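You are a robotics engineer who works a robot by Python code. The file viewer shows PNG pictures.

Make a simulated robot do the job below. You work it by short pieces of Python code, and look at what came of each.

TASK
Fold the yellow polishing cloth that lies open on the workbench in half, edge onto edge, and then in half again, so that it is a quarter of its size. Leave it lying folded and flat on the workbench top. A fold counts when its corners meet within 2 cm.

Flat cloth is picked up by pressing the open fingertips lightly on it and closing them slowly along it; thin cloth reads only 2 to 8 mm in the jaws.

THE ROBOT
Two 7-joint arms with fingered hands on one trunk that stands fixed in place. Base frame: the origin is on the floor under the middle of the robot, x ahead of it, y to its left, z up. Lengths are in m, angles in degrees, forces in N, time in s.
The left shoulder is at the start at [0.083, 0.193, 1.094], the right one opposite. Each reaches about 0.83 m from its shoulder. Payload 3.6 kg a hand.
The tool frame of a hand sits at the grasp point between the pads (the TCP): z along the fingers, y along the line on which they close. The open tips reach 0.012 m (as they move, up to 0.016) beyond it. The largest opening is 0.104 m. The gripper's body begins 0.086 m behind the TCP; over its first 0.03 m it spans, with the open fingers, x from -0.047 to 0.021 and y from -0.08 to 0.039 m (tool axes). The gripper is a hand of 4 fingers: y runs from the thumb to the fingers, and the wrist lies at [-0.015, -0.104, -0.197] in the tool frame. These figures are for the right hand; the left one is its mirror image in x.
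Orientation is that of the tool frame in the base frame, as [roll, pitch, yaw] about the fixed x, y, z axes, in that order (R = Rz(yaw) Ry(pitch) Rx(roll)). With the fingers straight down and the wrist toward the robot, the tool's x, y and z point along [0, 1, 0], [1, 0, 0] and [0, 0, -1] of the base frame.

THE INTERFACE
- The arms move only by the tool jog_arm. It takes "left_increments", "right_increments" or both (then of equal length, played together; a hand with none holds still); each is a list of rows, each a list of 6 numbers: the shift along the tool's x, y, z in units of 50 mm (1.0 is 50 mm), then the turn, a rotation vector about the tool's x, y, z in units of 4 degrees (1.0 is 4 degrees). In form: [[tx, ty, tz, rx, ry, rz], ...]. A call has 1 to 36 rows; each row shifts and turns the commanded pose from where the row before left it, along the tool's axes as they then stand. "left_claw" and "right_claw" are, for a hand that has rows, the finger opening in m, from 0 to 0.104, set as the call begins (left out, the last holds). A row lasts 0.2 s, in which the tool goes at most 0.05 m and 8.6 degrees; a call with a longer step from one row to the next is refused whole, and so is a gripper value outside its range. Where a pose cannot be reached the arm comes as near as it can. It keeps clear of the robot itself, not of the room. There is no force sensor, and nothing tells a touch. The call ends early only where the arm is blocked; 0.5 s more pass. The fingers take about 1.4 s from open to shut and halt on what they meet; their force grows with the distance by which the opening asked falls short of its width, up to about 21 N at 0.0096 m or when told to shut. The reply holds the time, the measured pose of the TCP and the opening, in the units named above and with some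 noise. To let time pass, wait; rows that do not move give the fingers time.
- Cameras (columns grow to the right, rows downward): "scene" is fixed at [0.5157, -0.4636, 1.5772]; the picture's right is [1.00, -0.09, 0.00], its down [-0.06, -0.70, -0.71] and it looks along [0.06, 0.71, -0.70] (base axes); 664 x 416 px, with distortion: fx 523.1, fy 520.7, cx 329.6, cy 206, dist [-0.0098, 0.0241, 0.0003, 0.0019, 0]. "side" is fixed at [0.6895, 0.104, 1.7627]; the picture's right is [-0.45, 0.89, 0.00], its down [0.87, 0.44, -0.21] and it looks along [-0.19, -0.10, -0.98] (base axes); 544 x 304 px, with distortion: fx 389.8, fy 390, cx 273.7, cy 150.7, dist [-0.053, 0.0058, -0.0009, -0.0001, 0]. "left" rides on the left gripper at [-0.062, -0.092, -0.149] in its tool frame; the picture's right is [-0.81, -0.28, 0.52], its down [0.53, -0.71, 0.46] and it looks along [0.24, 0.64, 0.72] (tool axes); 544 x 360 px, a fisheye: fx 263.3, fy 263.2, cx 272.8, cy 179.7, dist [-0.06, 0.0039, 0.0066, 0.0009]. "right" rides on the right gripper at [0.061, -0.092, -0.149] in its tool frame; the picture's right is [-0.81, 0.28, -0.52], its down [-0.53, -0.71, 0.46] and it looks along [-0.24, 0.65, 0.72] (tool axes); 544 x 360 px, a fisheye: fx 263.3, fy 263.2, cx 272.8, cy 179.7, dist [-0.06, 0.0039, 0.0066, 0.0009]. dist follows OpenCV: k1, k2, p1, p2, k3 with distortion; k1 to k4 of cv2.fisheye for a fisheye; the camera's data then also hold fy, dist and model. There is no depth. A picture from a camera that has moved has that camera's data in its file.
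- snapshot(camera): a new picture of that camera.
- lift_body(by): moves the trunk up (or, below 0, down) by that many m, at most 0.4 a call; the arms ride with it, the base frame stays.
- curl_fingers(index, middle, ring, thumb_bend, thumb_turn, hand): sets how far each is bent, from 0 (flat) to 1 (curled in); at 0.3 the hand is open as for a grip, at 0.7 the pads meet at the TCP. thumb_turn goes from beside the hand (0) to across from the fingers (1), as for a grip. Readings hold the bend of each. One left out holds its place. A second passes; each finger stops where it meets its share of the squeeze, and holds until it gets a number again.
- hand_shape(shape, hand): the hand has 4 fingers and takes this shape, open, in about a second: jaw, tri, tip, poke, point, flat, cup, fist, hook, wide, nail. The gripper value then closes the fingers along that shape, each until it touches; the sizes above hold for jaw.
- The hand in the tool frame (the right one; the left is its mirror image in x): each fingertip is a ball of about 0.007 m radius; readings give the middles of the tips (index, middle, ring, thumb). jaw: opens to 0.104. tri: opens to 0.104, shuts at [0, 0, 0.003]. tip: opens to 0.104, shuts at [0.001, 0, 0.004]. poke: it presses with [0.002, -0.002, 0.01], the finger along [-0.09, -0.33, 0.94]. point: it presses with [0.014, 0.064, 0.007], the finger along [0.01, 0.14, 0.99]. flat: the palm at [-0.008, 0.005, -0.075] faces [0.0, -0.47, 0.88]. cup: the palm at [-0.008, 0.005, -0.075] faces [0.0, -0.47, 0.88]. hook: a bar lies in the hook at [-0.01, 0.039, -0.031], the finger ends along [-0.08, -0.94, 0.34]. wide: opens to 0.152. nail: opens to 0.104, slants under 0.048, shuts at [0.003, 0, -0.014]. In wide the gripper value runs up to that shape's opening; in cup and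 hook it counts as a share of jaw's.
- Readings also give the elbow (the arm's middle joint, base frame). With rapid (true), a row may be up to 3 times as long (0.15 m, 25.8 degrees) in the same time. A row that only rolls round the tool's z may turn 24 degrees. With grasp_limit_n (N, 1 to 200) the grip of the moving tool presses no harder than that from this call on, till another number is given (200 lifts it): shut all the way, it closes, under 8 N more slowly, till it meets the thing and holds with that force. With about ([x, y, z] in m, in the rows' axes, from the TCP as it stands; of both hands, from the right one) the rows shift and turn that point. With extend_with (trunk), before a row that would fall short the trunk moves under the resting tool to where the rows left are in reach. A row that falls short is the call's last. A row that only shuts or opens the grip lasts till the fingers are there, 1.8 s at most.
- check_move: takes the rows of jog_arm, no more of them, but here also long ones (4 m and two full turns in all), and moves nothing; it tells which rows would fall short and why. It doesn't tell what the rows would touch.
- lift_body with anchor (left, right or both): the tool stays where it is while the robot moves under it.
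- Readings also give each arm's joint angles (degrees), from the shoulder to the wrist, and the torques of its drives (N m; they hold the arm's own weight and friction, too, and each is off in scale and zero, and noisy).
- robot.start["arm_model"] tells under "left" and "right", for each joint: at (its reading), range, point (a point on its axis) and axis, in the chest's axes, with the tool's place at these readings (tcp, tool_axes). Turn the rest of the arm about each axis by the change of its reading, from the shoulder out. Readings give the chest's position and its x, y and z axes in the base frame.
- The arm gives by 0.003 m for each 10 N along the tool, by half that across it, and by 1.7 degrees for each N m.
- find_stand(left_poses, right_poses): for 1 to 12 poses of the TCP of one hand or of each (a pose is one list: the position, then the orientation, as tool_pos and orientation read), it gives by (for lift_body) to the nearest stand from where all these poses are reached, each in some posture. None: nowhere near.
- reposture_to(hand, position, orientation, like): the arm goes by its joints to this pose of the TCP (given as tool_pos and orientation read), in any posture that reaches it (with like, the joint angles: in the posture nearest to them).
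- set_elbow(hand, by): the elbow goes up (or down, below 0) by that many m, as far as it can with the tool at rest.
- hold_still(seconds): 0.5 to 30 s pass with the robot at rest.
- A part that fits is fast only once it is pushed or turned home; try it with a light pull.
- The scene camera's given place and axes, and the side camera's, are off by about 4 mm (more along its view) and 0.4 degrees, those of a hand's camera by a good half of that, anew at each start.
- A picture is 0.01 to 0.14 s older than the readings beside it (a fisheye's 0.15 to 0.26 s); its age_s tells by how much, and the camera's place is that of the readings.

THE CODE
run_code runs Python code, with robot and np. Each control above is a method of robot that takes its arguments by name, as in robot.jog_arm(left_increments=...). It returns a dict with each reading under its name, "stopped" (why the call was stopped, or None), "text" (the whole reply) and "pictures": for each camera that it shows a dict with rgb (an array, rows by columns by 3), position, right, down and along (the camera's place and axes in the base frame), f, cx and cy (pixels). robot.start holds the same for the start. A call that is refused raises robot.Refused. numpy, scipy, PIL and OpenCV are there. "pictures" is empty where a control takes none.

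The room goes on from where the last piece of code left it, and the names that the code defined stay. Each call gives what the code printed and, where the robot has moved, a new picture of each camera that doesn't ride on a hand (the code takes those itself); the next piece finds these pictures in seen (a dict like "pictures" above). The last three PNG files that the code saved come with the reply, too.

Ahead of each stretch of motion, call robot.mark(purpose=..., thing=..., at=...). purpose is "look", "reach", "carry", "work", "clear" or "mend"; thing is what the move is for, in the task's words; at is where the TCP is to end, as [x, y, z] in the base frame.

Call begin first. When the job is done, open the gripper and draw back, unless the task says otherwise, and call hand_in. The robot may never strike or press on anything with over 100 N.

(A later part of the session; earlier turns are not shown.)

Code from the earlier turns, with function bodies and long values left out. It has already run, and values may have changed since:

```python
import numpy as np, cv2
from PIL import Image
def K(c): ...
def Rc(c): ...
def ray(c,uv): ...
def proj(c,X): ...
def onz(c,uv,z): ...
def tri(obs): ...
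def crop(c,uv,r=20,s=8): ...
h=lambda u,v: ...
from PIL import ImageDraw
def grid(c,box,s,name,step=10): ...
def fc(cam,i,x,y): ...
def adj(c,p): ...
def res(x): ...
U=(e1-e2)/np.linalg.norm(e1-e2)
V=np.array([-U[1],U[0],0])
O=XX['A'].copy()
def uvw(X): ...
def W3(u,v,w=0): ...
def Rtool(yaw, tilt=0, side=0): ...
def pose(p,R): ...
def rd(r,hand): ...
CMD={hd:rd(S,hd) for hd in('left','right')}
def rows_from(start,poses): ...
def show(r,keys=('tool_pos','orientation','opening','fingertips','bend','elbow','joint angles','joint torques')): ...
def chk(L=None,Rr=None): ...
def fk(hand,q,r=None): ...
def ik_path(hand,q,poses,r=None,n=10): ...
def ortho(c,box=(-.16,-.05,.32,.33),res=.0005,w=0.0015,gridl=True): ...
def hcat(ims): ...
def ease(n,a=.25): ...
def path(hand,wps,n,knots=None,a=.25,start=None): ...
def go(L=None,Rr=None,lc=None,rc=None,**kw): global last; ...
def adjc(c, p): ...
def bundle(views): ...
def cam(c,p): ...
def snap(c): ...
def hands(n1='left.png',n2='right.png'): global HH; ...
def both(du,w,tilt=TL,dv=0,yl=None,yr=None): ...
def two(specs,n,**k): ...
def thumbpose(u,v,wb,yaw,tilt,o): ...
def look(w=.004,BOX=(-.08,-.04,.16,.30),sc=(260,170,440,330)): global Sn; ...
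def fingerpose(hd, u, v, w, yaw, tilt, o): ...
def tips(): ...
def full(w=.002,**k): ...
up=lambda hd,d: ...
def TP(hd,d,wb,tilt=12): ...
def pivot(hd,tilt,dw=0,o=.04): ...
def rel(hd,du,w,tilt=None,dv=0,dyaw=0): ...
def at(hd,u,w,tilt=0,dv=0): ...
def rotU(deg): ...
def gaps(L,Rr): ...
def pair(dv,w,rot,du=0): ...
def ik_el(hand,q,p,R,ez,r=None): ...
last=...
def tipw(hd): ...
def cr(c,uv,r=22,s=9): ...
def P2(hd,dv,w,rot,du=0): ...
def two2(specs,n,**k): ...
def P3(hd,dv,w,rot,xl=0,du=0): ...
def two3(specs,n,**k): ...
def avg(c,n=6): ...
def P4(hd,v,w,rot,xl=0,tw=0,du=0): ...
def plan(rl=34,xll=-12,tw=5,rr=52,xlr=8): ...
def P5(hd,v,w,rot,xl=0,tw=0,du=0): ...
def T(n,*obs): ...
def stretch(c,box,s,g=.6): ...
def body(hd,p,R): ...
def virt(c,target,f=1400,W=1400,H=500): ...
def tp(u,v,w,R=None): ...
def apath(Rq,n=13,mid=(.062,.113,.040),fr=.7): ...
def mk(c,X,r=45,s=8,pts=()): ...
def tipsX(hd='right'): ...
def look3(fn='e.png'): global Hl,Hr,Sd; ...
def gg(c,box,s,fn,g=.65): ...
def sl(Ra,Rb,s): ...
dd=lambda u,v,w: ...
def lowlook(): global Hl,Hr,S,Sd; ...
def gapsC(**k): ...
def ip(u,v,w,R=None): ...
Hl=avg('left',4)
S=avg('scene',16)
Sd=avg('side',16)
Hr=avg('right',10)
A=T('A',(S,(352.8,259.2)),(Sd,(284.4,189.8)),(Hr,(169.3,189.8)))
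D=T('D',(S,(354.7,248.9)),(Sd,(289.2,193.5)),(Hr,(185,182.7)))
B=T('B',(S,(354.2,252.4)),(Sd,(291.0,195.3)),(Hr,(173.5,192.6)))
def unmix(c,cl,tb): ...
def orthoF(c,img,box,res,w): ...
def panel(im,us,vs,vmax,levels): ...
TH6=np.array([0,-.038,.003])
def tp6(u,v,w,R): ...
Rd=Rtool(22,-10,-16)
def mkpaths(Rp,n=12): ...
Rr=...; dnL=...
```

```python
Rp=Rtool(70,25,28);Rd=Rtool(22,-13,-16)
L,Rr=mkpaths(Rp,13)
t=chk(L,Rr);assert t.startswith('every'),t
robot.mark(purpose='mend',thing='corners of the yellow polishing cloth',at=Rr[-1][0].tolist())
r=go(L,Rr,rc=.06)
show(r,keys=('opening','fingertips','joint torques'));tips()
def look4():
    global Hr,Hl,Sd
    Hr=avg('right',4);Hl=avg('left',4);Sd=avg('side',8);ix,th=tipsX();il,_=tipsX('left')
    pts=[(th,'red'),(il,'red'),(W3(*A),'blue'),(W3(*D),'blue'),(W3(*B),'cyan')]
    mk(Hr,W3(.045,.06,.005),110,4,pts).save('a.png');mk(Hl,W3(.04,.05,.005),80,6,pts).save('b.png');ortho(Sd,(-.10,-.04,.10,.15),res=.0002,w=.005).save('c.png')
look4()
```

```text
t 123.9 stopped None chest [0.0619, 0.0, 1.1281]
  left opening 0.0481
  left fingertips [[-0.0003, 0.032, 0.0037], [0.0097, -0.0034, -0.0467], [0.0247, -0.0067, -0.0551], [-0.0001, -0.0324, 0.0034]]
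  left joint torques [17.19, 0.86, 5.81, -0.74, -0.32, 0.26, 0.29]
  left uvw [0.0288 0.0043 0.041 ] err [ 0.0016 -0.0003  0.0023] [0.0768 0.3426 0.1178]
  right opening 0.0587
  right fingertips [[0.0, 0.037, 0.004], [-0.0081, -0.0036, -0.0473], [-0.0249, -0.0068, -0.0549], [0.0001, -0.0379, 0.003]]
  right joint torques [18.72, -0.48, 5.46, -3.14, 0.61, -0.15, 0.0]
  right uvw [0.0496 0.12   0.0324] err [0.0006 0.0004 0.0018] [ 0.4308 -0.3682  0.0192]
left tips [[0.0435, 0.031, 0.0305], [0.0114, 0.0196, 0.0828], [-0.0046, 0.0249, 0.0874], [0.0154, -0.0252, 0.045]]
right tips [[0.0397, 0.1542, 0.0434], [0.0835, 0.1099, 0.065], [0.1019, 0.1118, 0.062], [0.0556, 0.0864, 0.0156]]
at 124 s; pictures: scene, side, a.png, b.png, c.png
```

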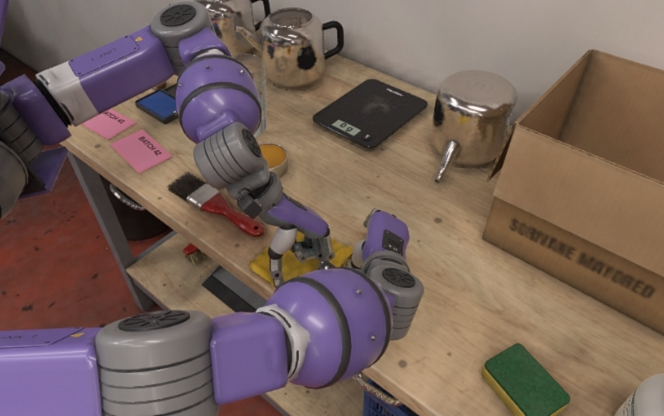

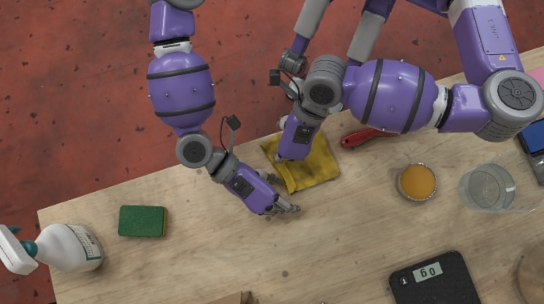

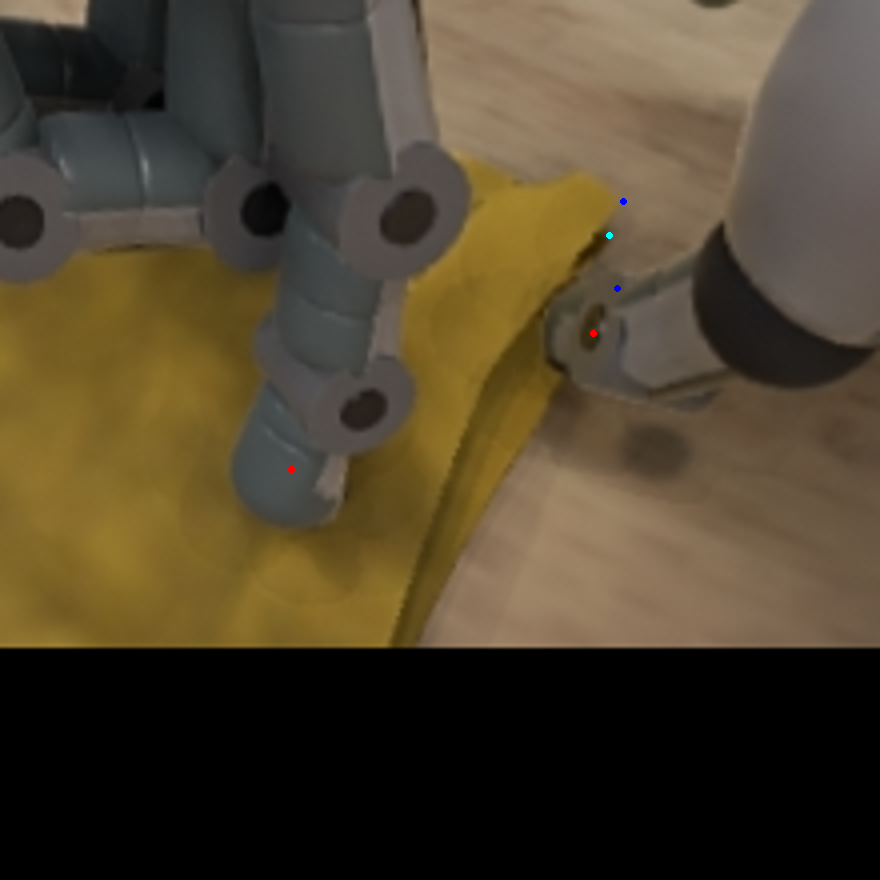

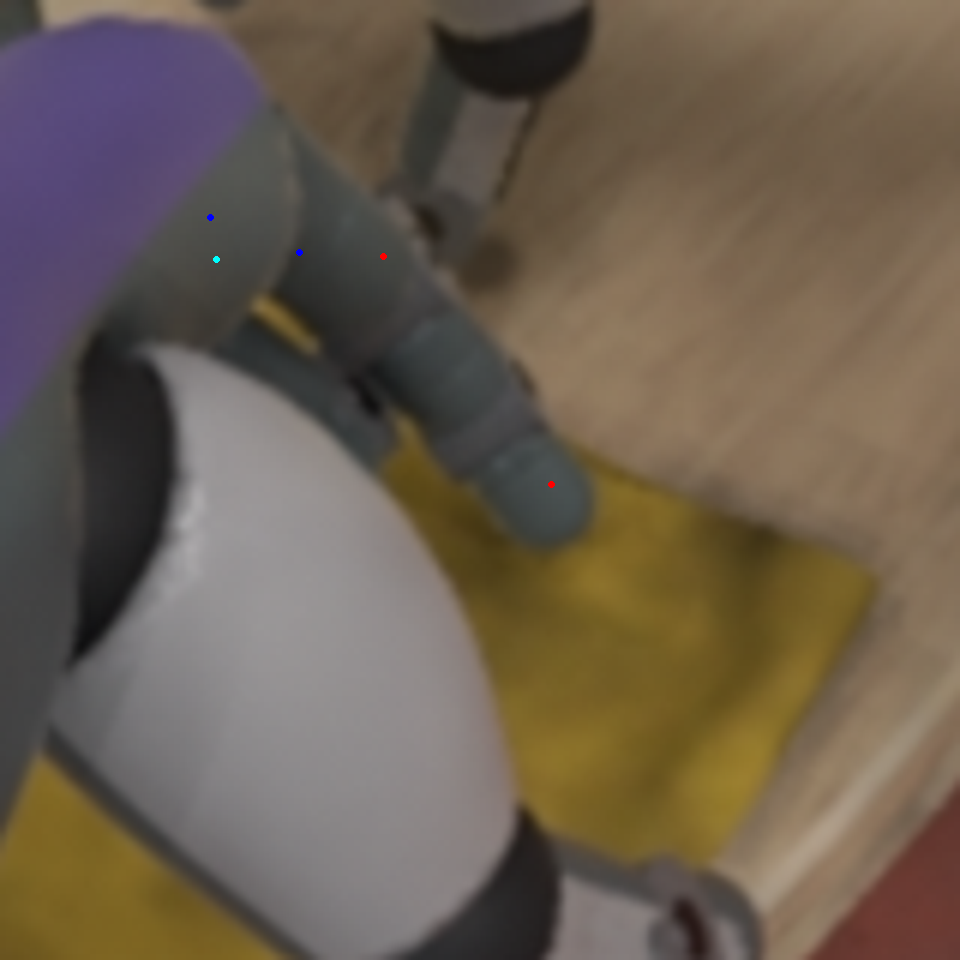

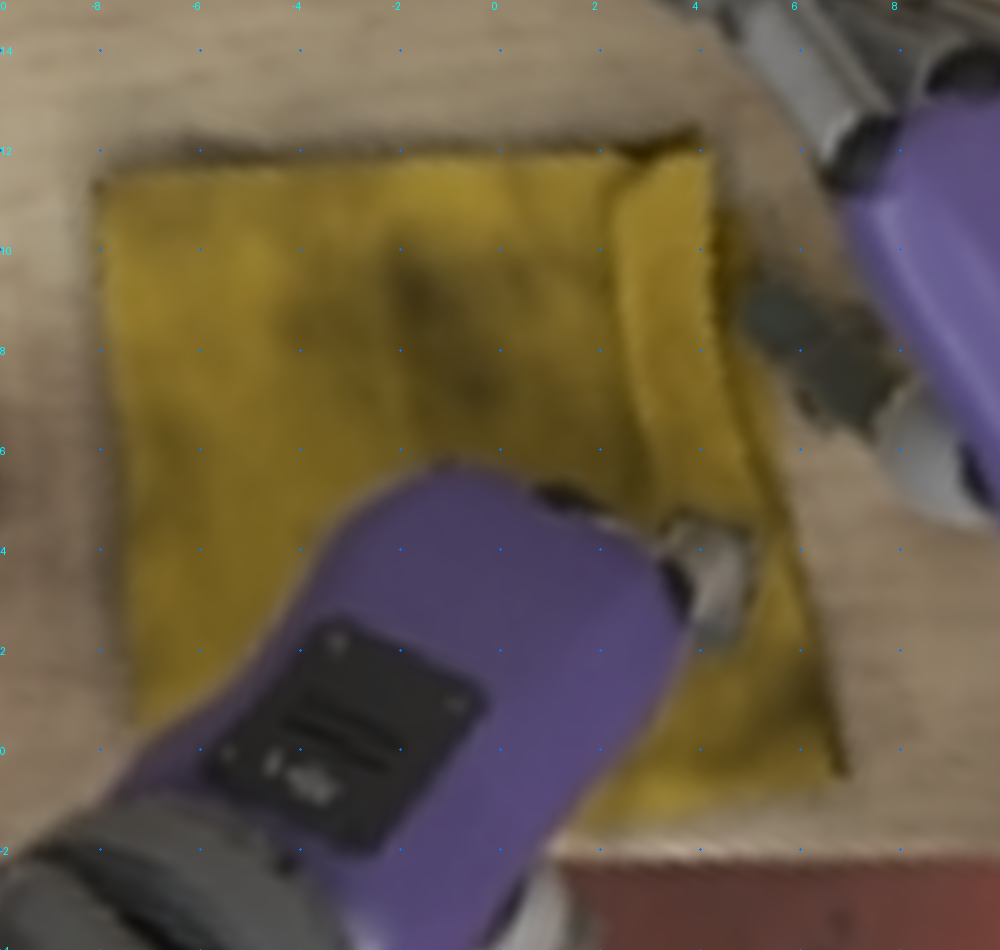

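```python
_,th=tipsX();il,_=tipsX('left')
dR=W3(.0522,.0855,.0043)-th;dL=W3(.043,.029,.0072)-il
pr,Rr0=CMD['right'];pl,Rl0=CMD['left']
Rr=path('right',[(pr+np.r_[dR[:2]*.7,dR[2]*.65],Rr0),(pr+dR,Rr0)],6,a=.3)
L=path('left',[(pl+dL,Rl0)],6,a=.35)
robot.mark(purpose='mend',thing='corners of the yellow polishing cloth',at=Rr[-1][0].tolist())
r=go(L,Rr);tips();print(r['left_joint torques'],r['right_joint torques'],r['left_fingertips'][0],r['right_fingertips'][3])
wt=uvw(tipsX()[1])[2];wi=uvw(tipsX('left')[0])[2];print(wt,wi)
if wt>.0053 and wi>.0081:
    pl,Rl0=CMD['left']
    L=path('left',[(pl+dd(-.003,-.008,0),Rl0)],4,a=.35)
    robot.mark(purpose='mend',thing='corners of the yellow polishing cloth',at=L[-1][0].tolist())
    r=go(L,None);tips();print(r['left_joint torques'],r['right_joint torques'],r['left_fingertips'][0],r['right_fingertips'][3])
look4()
```

```text
left tips [[0.0431, 0.0287, 0.009], [0.0108, 0.0171, 0.0612], [-0.0053, 0.0224, 0.0656], [0.0149, -0.0274, 0.0231]]
right tips [[0.0353, 0.1543, 0.0353], [0.079, 0.1099, 0.057], [0.0974, 0.1118, 0.054], [0.0516, 0.0879, 0.0074]]
[14.82, -0.1, 4.46, -0.6, 0.14, 0.18, 0.12] [16.36, -1.79, 3.97, -2.34, 0.09, -0.2, -0.08] [-0.0003, 0.032, 0.0037] [-0.001, -0.0368, 0.0031]
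0.007445264107276195 0.009043840191831798
left tips [[0.0394, 0.0223, 0.0092], [0.0071, 0.0103, 0.0612], [-0.009, 0.0155, 0.0657], [0.0113, -0.034, 0.0229]]
right tips [[0.0351, 0.1546, 0.0358], [0.0788, 0.1103, 0.0576], [0.0972, 0.1121, 0.0547], [0.0516, 0.0882, 0.008]]
[13.88, -1.07, 4.12, -0.2, 0.4, 0.24, 0.15] [15.15, -1.32, 4.28, -2.04, 0.1, -0.04, -0.18] [-0.0003, 0.032, 0.0037] [-0.001, -0.0368, 0.0031]
at 127 s; pictures: scene, side, a.png, b.png, c.png
```

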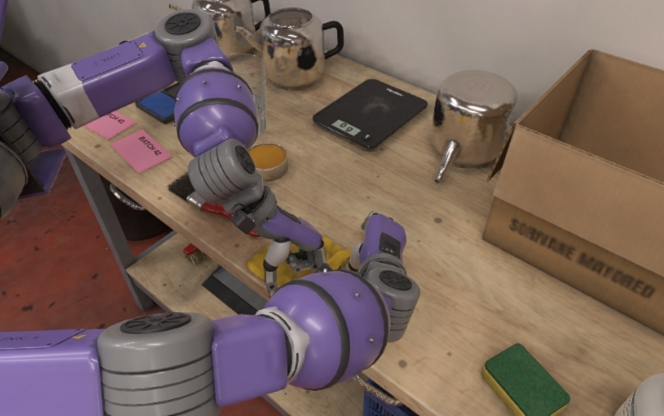

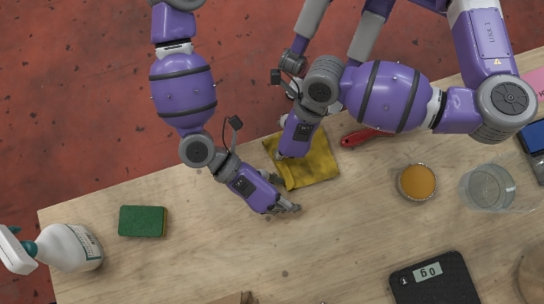

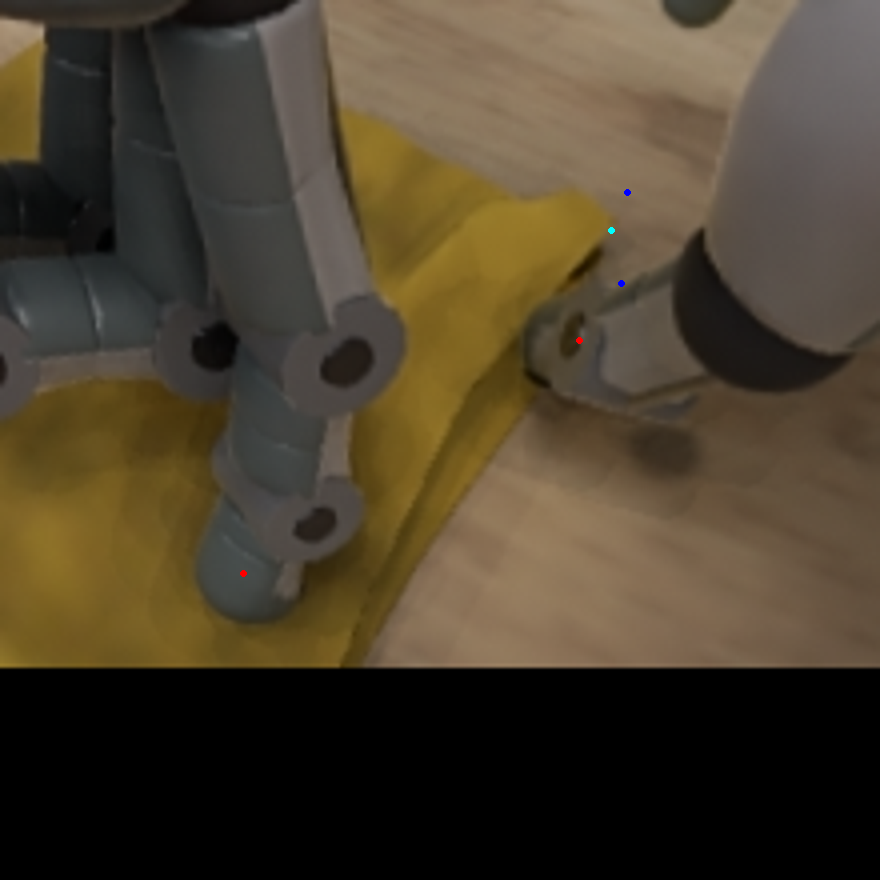

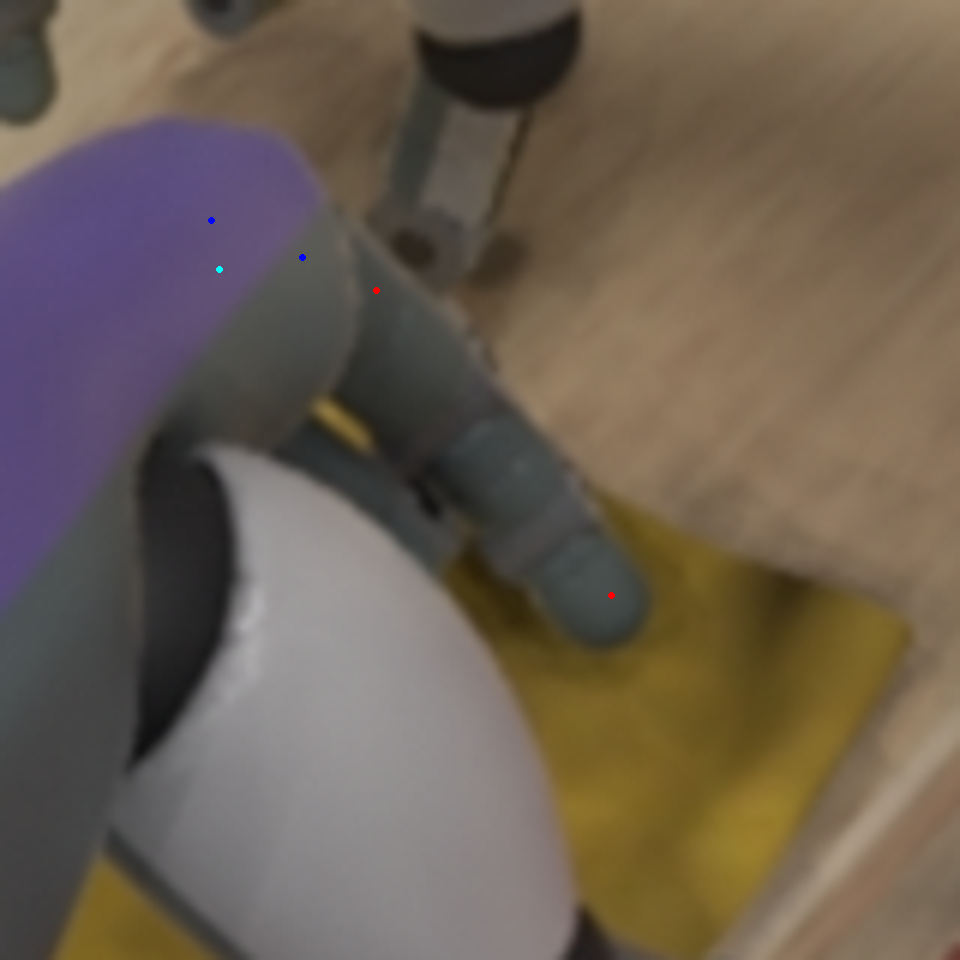

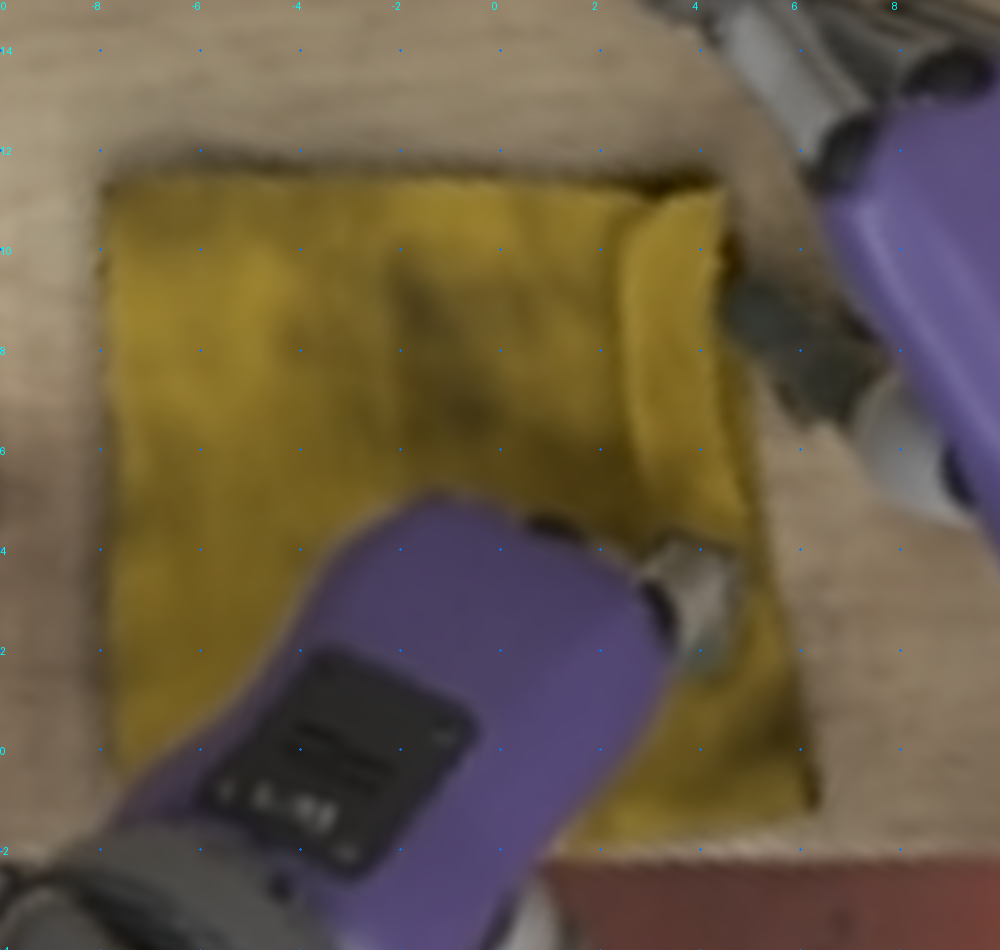

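```python
Sd=avg('side',24);Hr=avg('right',8)
x=unmix(Sd,W3(.034,.095,.012),W3(.0,.14,-.002))
o,us,vs=orthoF(Sd,x,(.02,.08,.07,.13),.00008,.001)
hcat([panel(o[...,0],us,vs,.6,[.04,.1,.2]),panel(o[...,0]/(o.sum(-1)+1e-6),us,vs,1,[.15,.35,.6])]).save('a.png')
gg(Sd,(272,172,302,200),32,'b.png',.6)
c0=proj(Hr,W3(.048,.095,.004));gg(Hr,(int(c0[0])-40,int(c0[1])-35,int(c0[0])+30,int(c0[1])+45),12,'c.png')
```

```text
at 127 s; pictures: a.png, b.png, c.png
```

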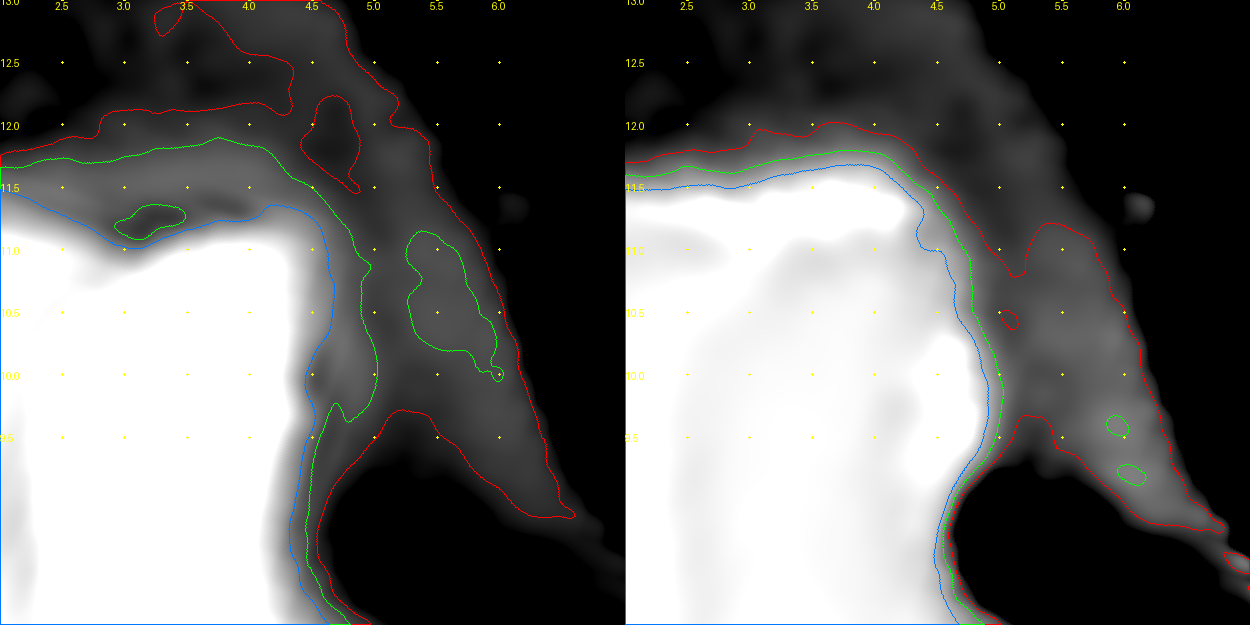

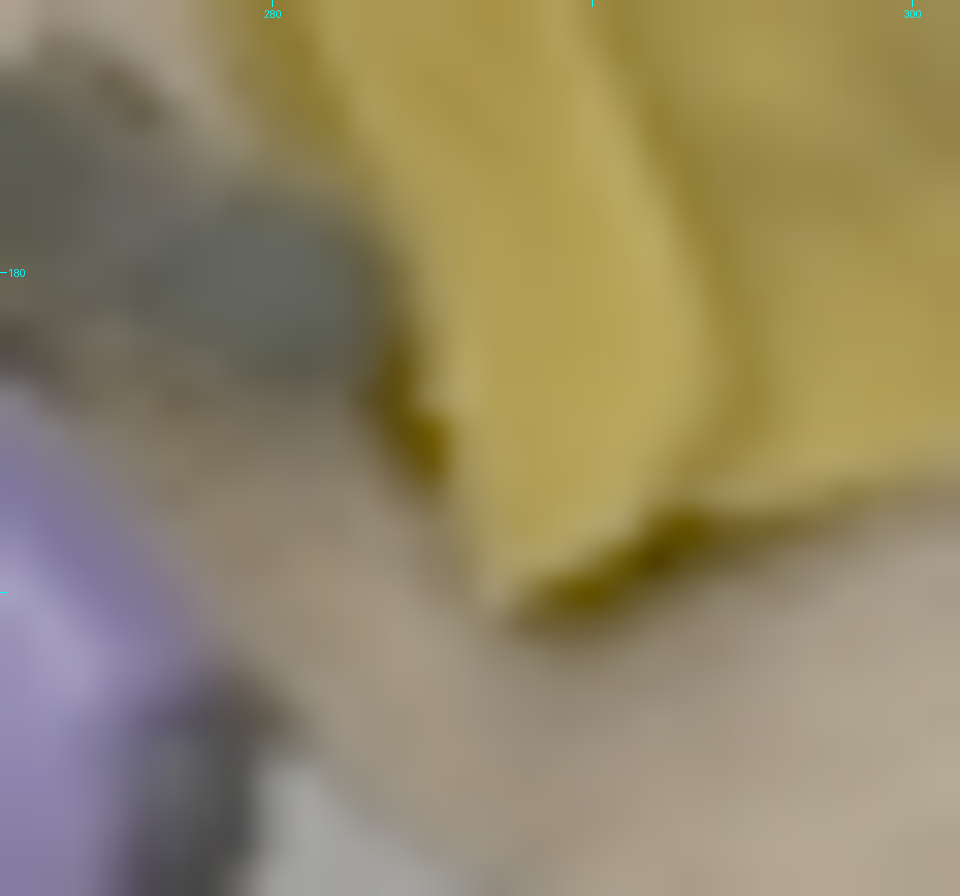

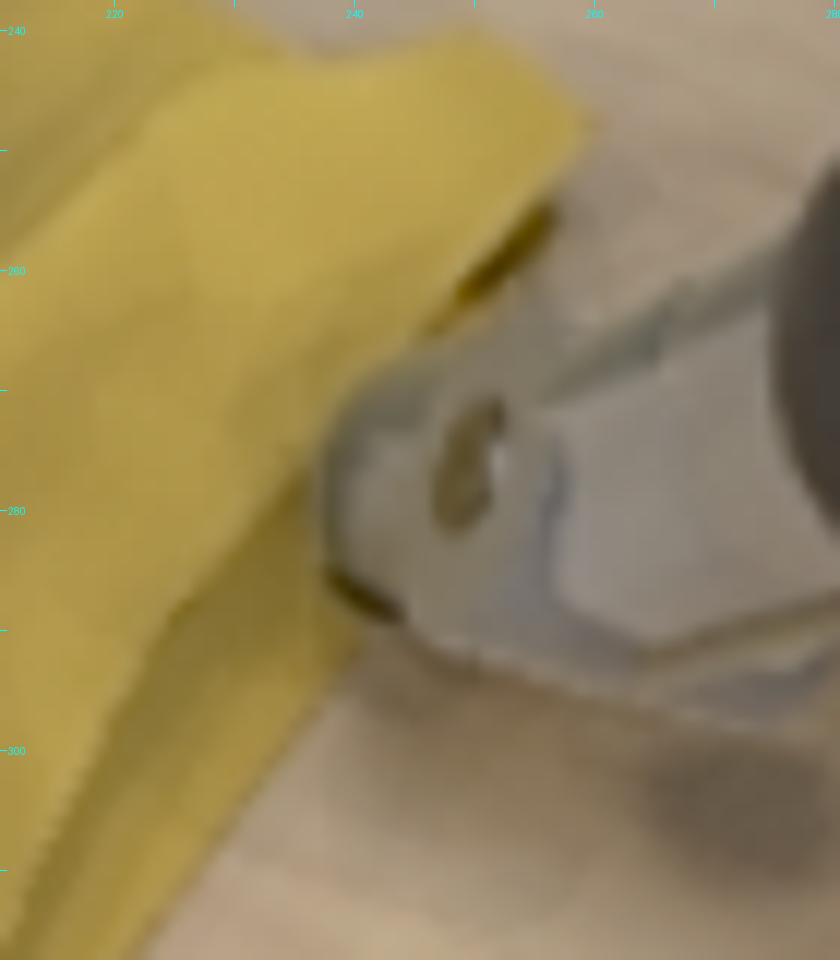

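```python
pr,Rr0=CMD['right'];pl,Rl0=CMD['left']
Rr=[(pr+dd(*x),Rr0) for x in[(0,-.0005,.0045),(-.0012,-.002,.0065),(-.0038,-.0045,.006),(-.0050,-.0052,.0025),(-.0056,-.0055,0)]]
robot.mark(purpose='mend',thing='bottom corner of the yellow polishing cloth',at=Rr[-1][0].tolist())
r=go(None,Rr);tips();print(r['left_joint torques'],r['right_joint torques'],r['right_fingertips'][3])
pr,Rr0=CMD['right']
L=path('left',[(pl+dd(.003,.025,.0008),Rl0)],7,a=.35);Rr=path('right',[(pr+dd(.003,.026,0),Rr0)],7,a=.35)
t=chk(L,Rr);print(t.split('\n')[0])
look4()
```

```text
left tips [[0.0395, 0.022, 0.009], [0.0072, 0.0102, 0.0611], [-0.0089, 0.0155, 0.0655], [0.0113, -0.0342, 0.0229]]
right tips [[0.0306, 0.1494, 0.0355], [0.0744, 0.1052, 0.0571], [0.0928, 0.1071, 0.0541], [0.0463, 0.0816, 0.0085]]
[13.91, -0.63, 4.25, -0.23, 0.28, 0.24, 0.18] [16.12, -1.42, 4.18, -2.22, 0.11, -0.12, -0.1] [0.0006, -0.0376, 0.0024]
every row is in reach
at 128 s; pictures: scene, side, a.png, b.png, c.png
```

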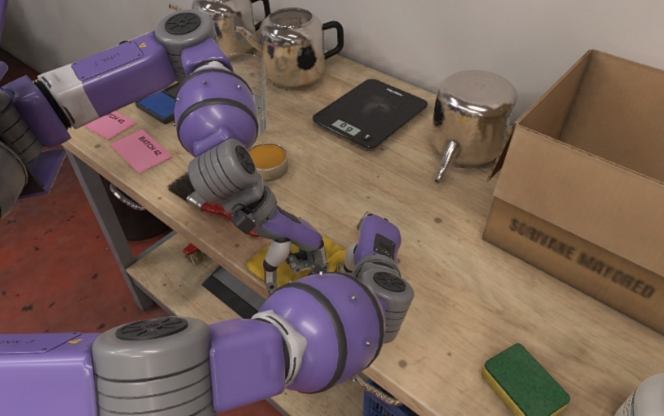

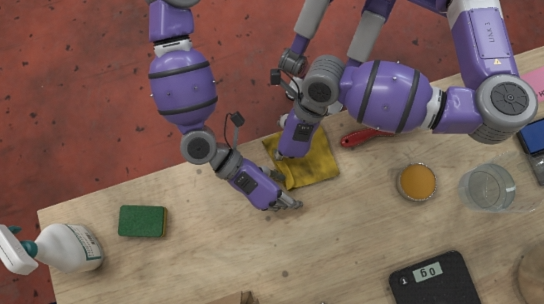

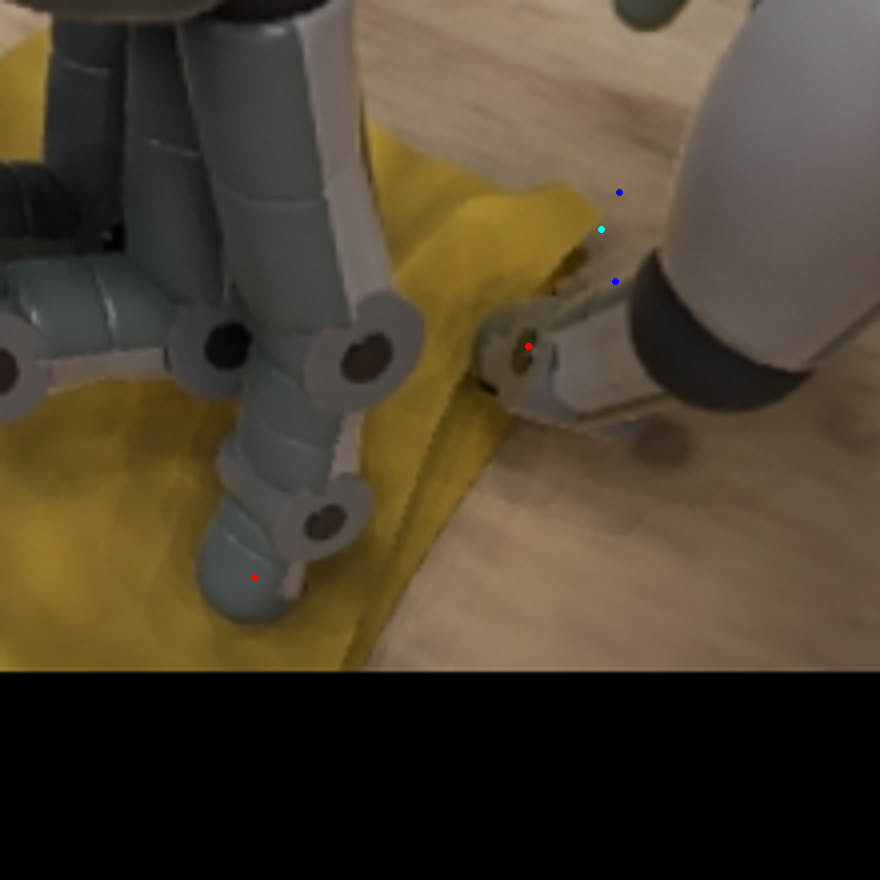

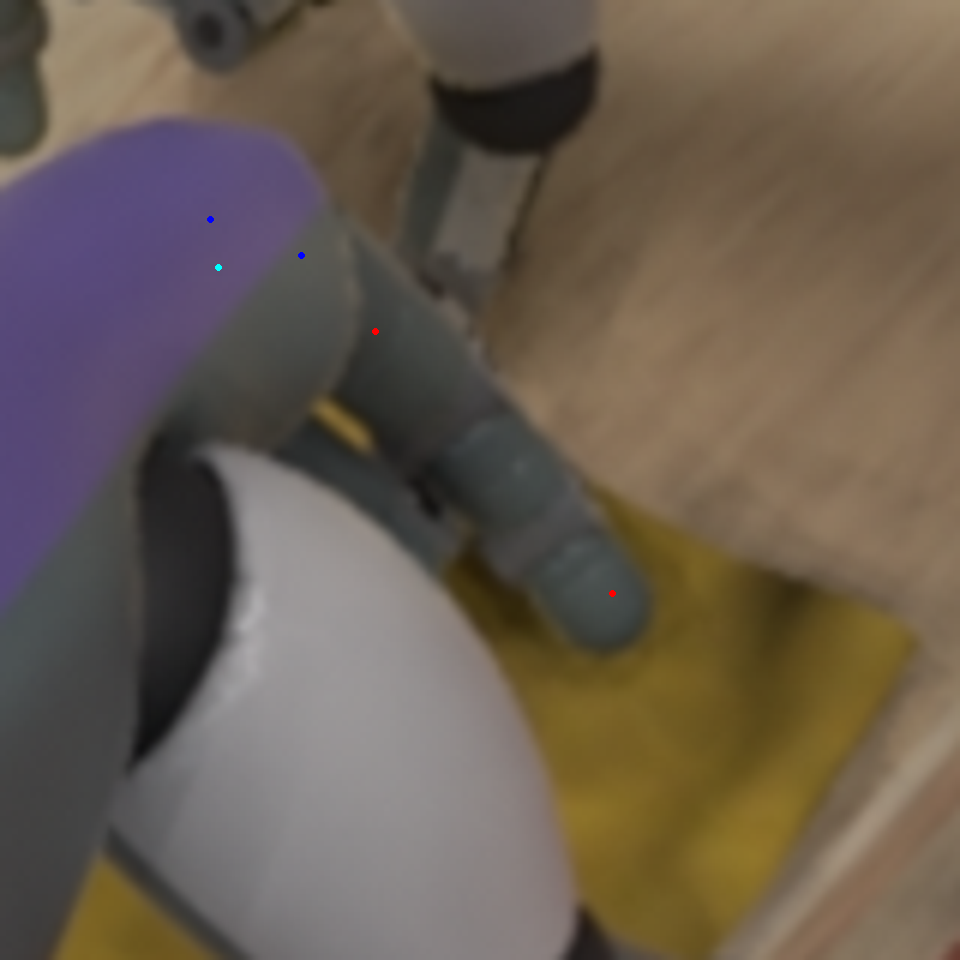

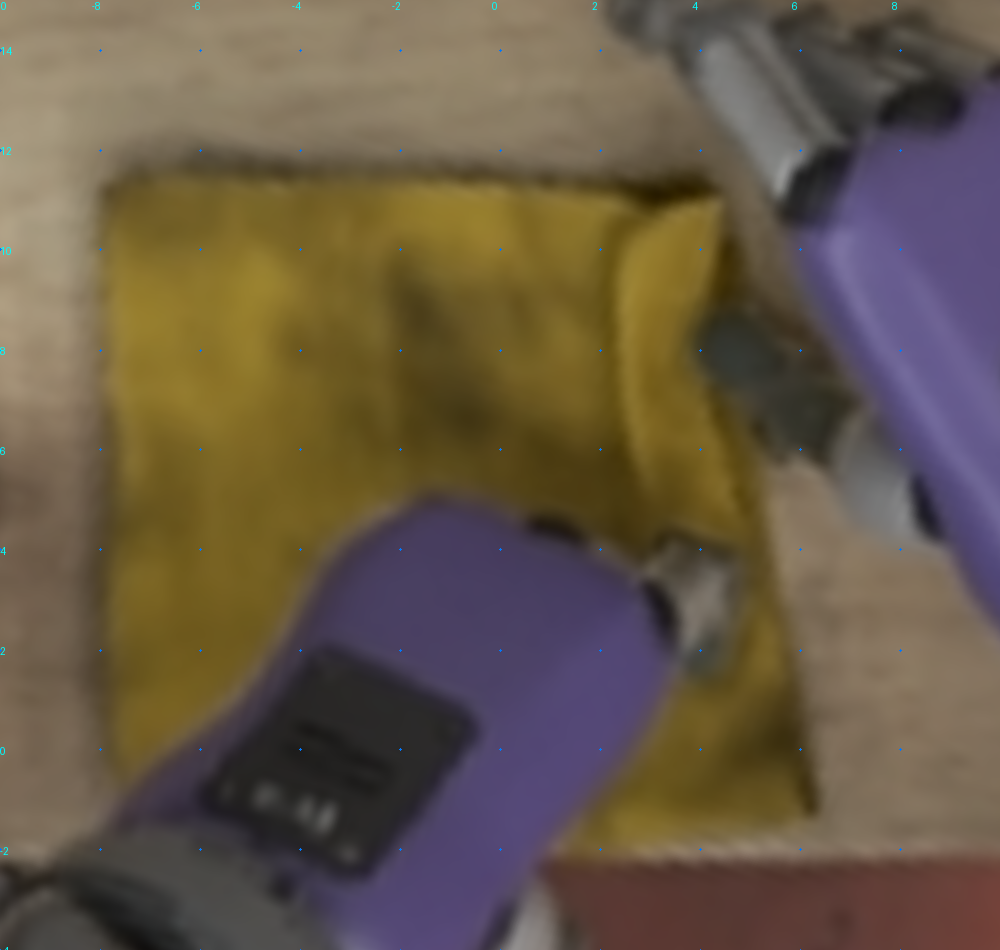

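```python
robot.mark(purpose='carry',thing='yellow polishing cloth (away from the bench edge)',at=Rr[-1][0].tolist())
r=go(L,Rr);tips();print(r['left_joint torques'],r['right_joint torques'],r['right_fingertips'][3])
Sd0=avg('side',12);Hr0=avg('right',4)
def cornerpanel(c,box=(.02,.10,.07,.155)):
    x=unmix(c,W3(.0,.10,.008),W3(-.03,.17,-.002))
    return ortho(dict(c,rgb=((c['rgb']/255.)**.6*255).astype(np.uint8)),box,res=.0001,w=.003)
ortho(Sd0,(-.10,-.04,.10,.17),res=.00025,w=.005).save('a.png');cornerpanel(Sd0).save('b.png')
```

```text
left tips [[0.0417, 0.0452, 0.0086], [0.0096, 0.0335, 0.0608], [-0.0064, 0.0387, 0.0654], [0.0137, -0.0111, 0.0228]]
right tips [[0.0332, 0.1731, 0.0365], [0.0769, 0.1288, 0.0581], [0.0953, 0.1306, 0.0551], [0.0489, 0.1069, 0.0091]]
[15.94, 0.77, 4.86, -0.66, -0.14, 0.05, 0.23] [16.7, -0.38, 3.14, -3.44, -0.07, 0.42, -0.28] [-0.0005, -0.0363, 0.0031]
at 130 s; pictures: scene, side, a.png, b.png
```

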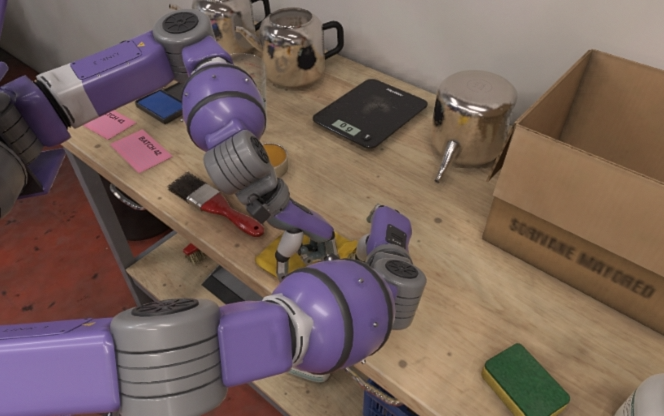

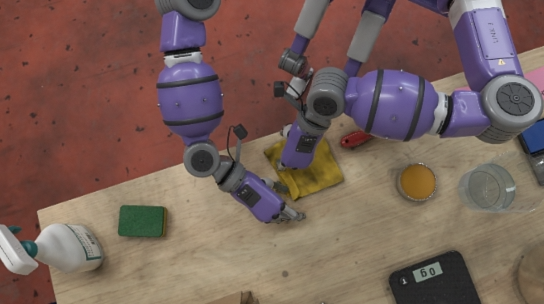

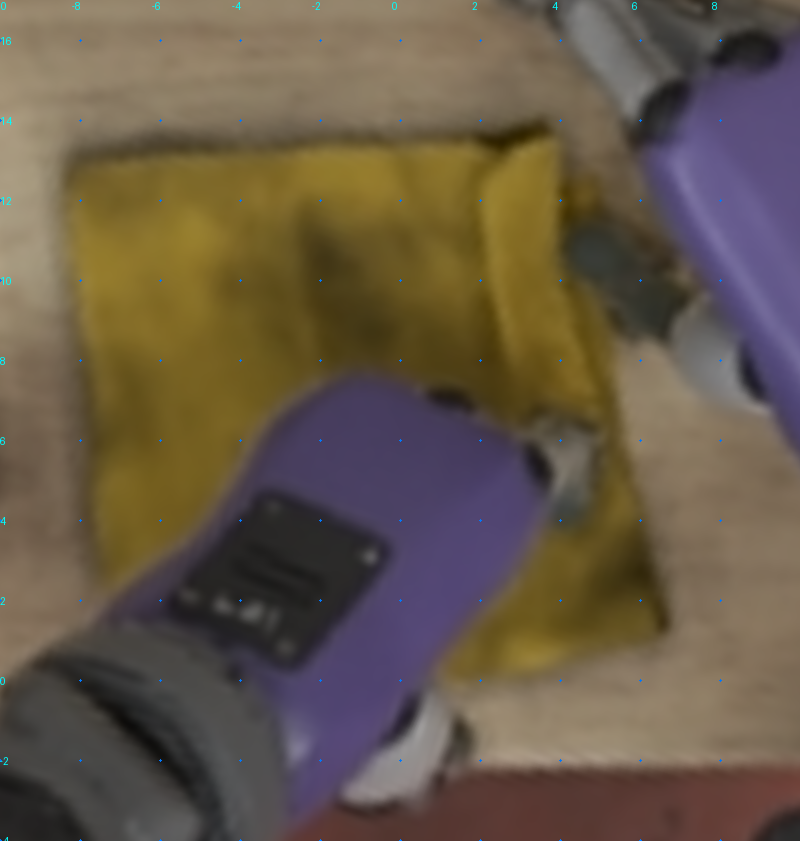

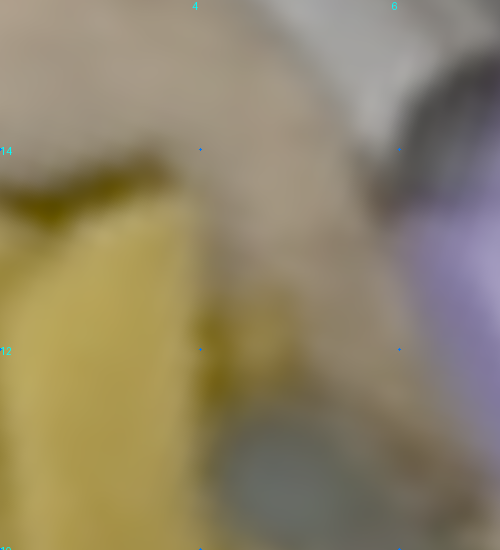

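```python
pl,Rl0=CMD['left']
L=path('left',[(pl+dd(.0005,-.0095,0),Rl0)],4,a=.35)
robot.mark(purpose='mend',thing='corners of the yellow polishing cloth',at=L[-1][0].tolist())
r=go(L,None);tips();print(r['left_joint torques'],r['right_joint torques'],r['right_fingertips'][3])
Sd=avg('side',12);Hr=avg('right',4)
ortho(Sd,(-.10,-.04,.10,.17),res=.00025,w=.005).save('a.png');hcat([cornerpanel(Sd0),cornerpanel(Sd)]).save('b.png')
hcat([mk(c,W3(.045,.10,.005),60,7) for c in(Hr0,Hr)]).save('c.png')
```

```text
left tips [[0.0427, 0.0388, 0.0092], [0.01, 0.0257, 0.0615], [-0.006, 0.0309, 0.066], [0.0142, -0.0188, 0.0233]]
right tips [[0.0335, 0.1734, 0.0368], [0.0772, 0.1291, 0.0584], [0.0956, 0.1309, 0.0554], [0.0492, 0.1072, 0.0094]]
[15.16, -1.03, 4.98, -0.41, 0.18, 0.38, 0.16] [16.23, -0.47, 2.9, -3.25, -0.15, 0.34, -0.32] [-0.0005, -0.0363, 0.0031]
at 131 s; pictures: scene, side, a.png, b.png, c.png
```

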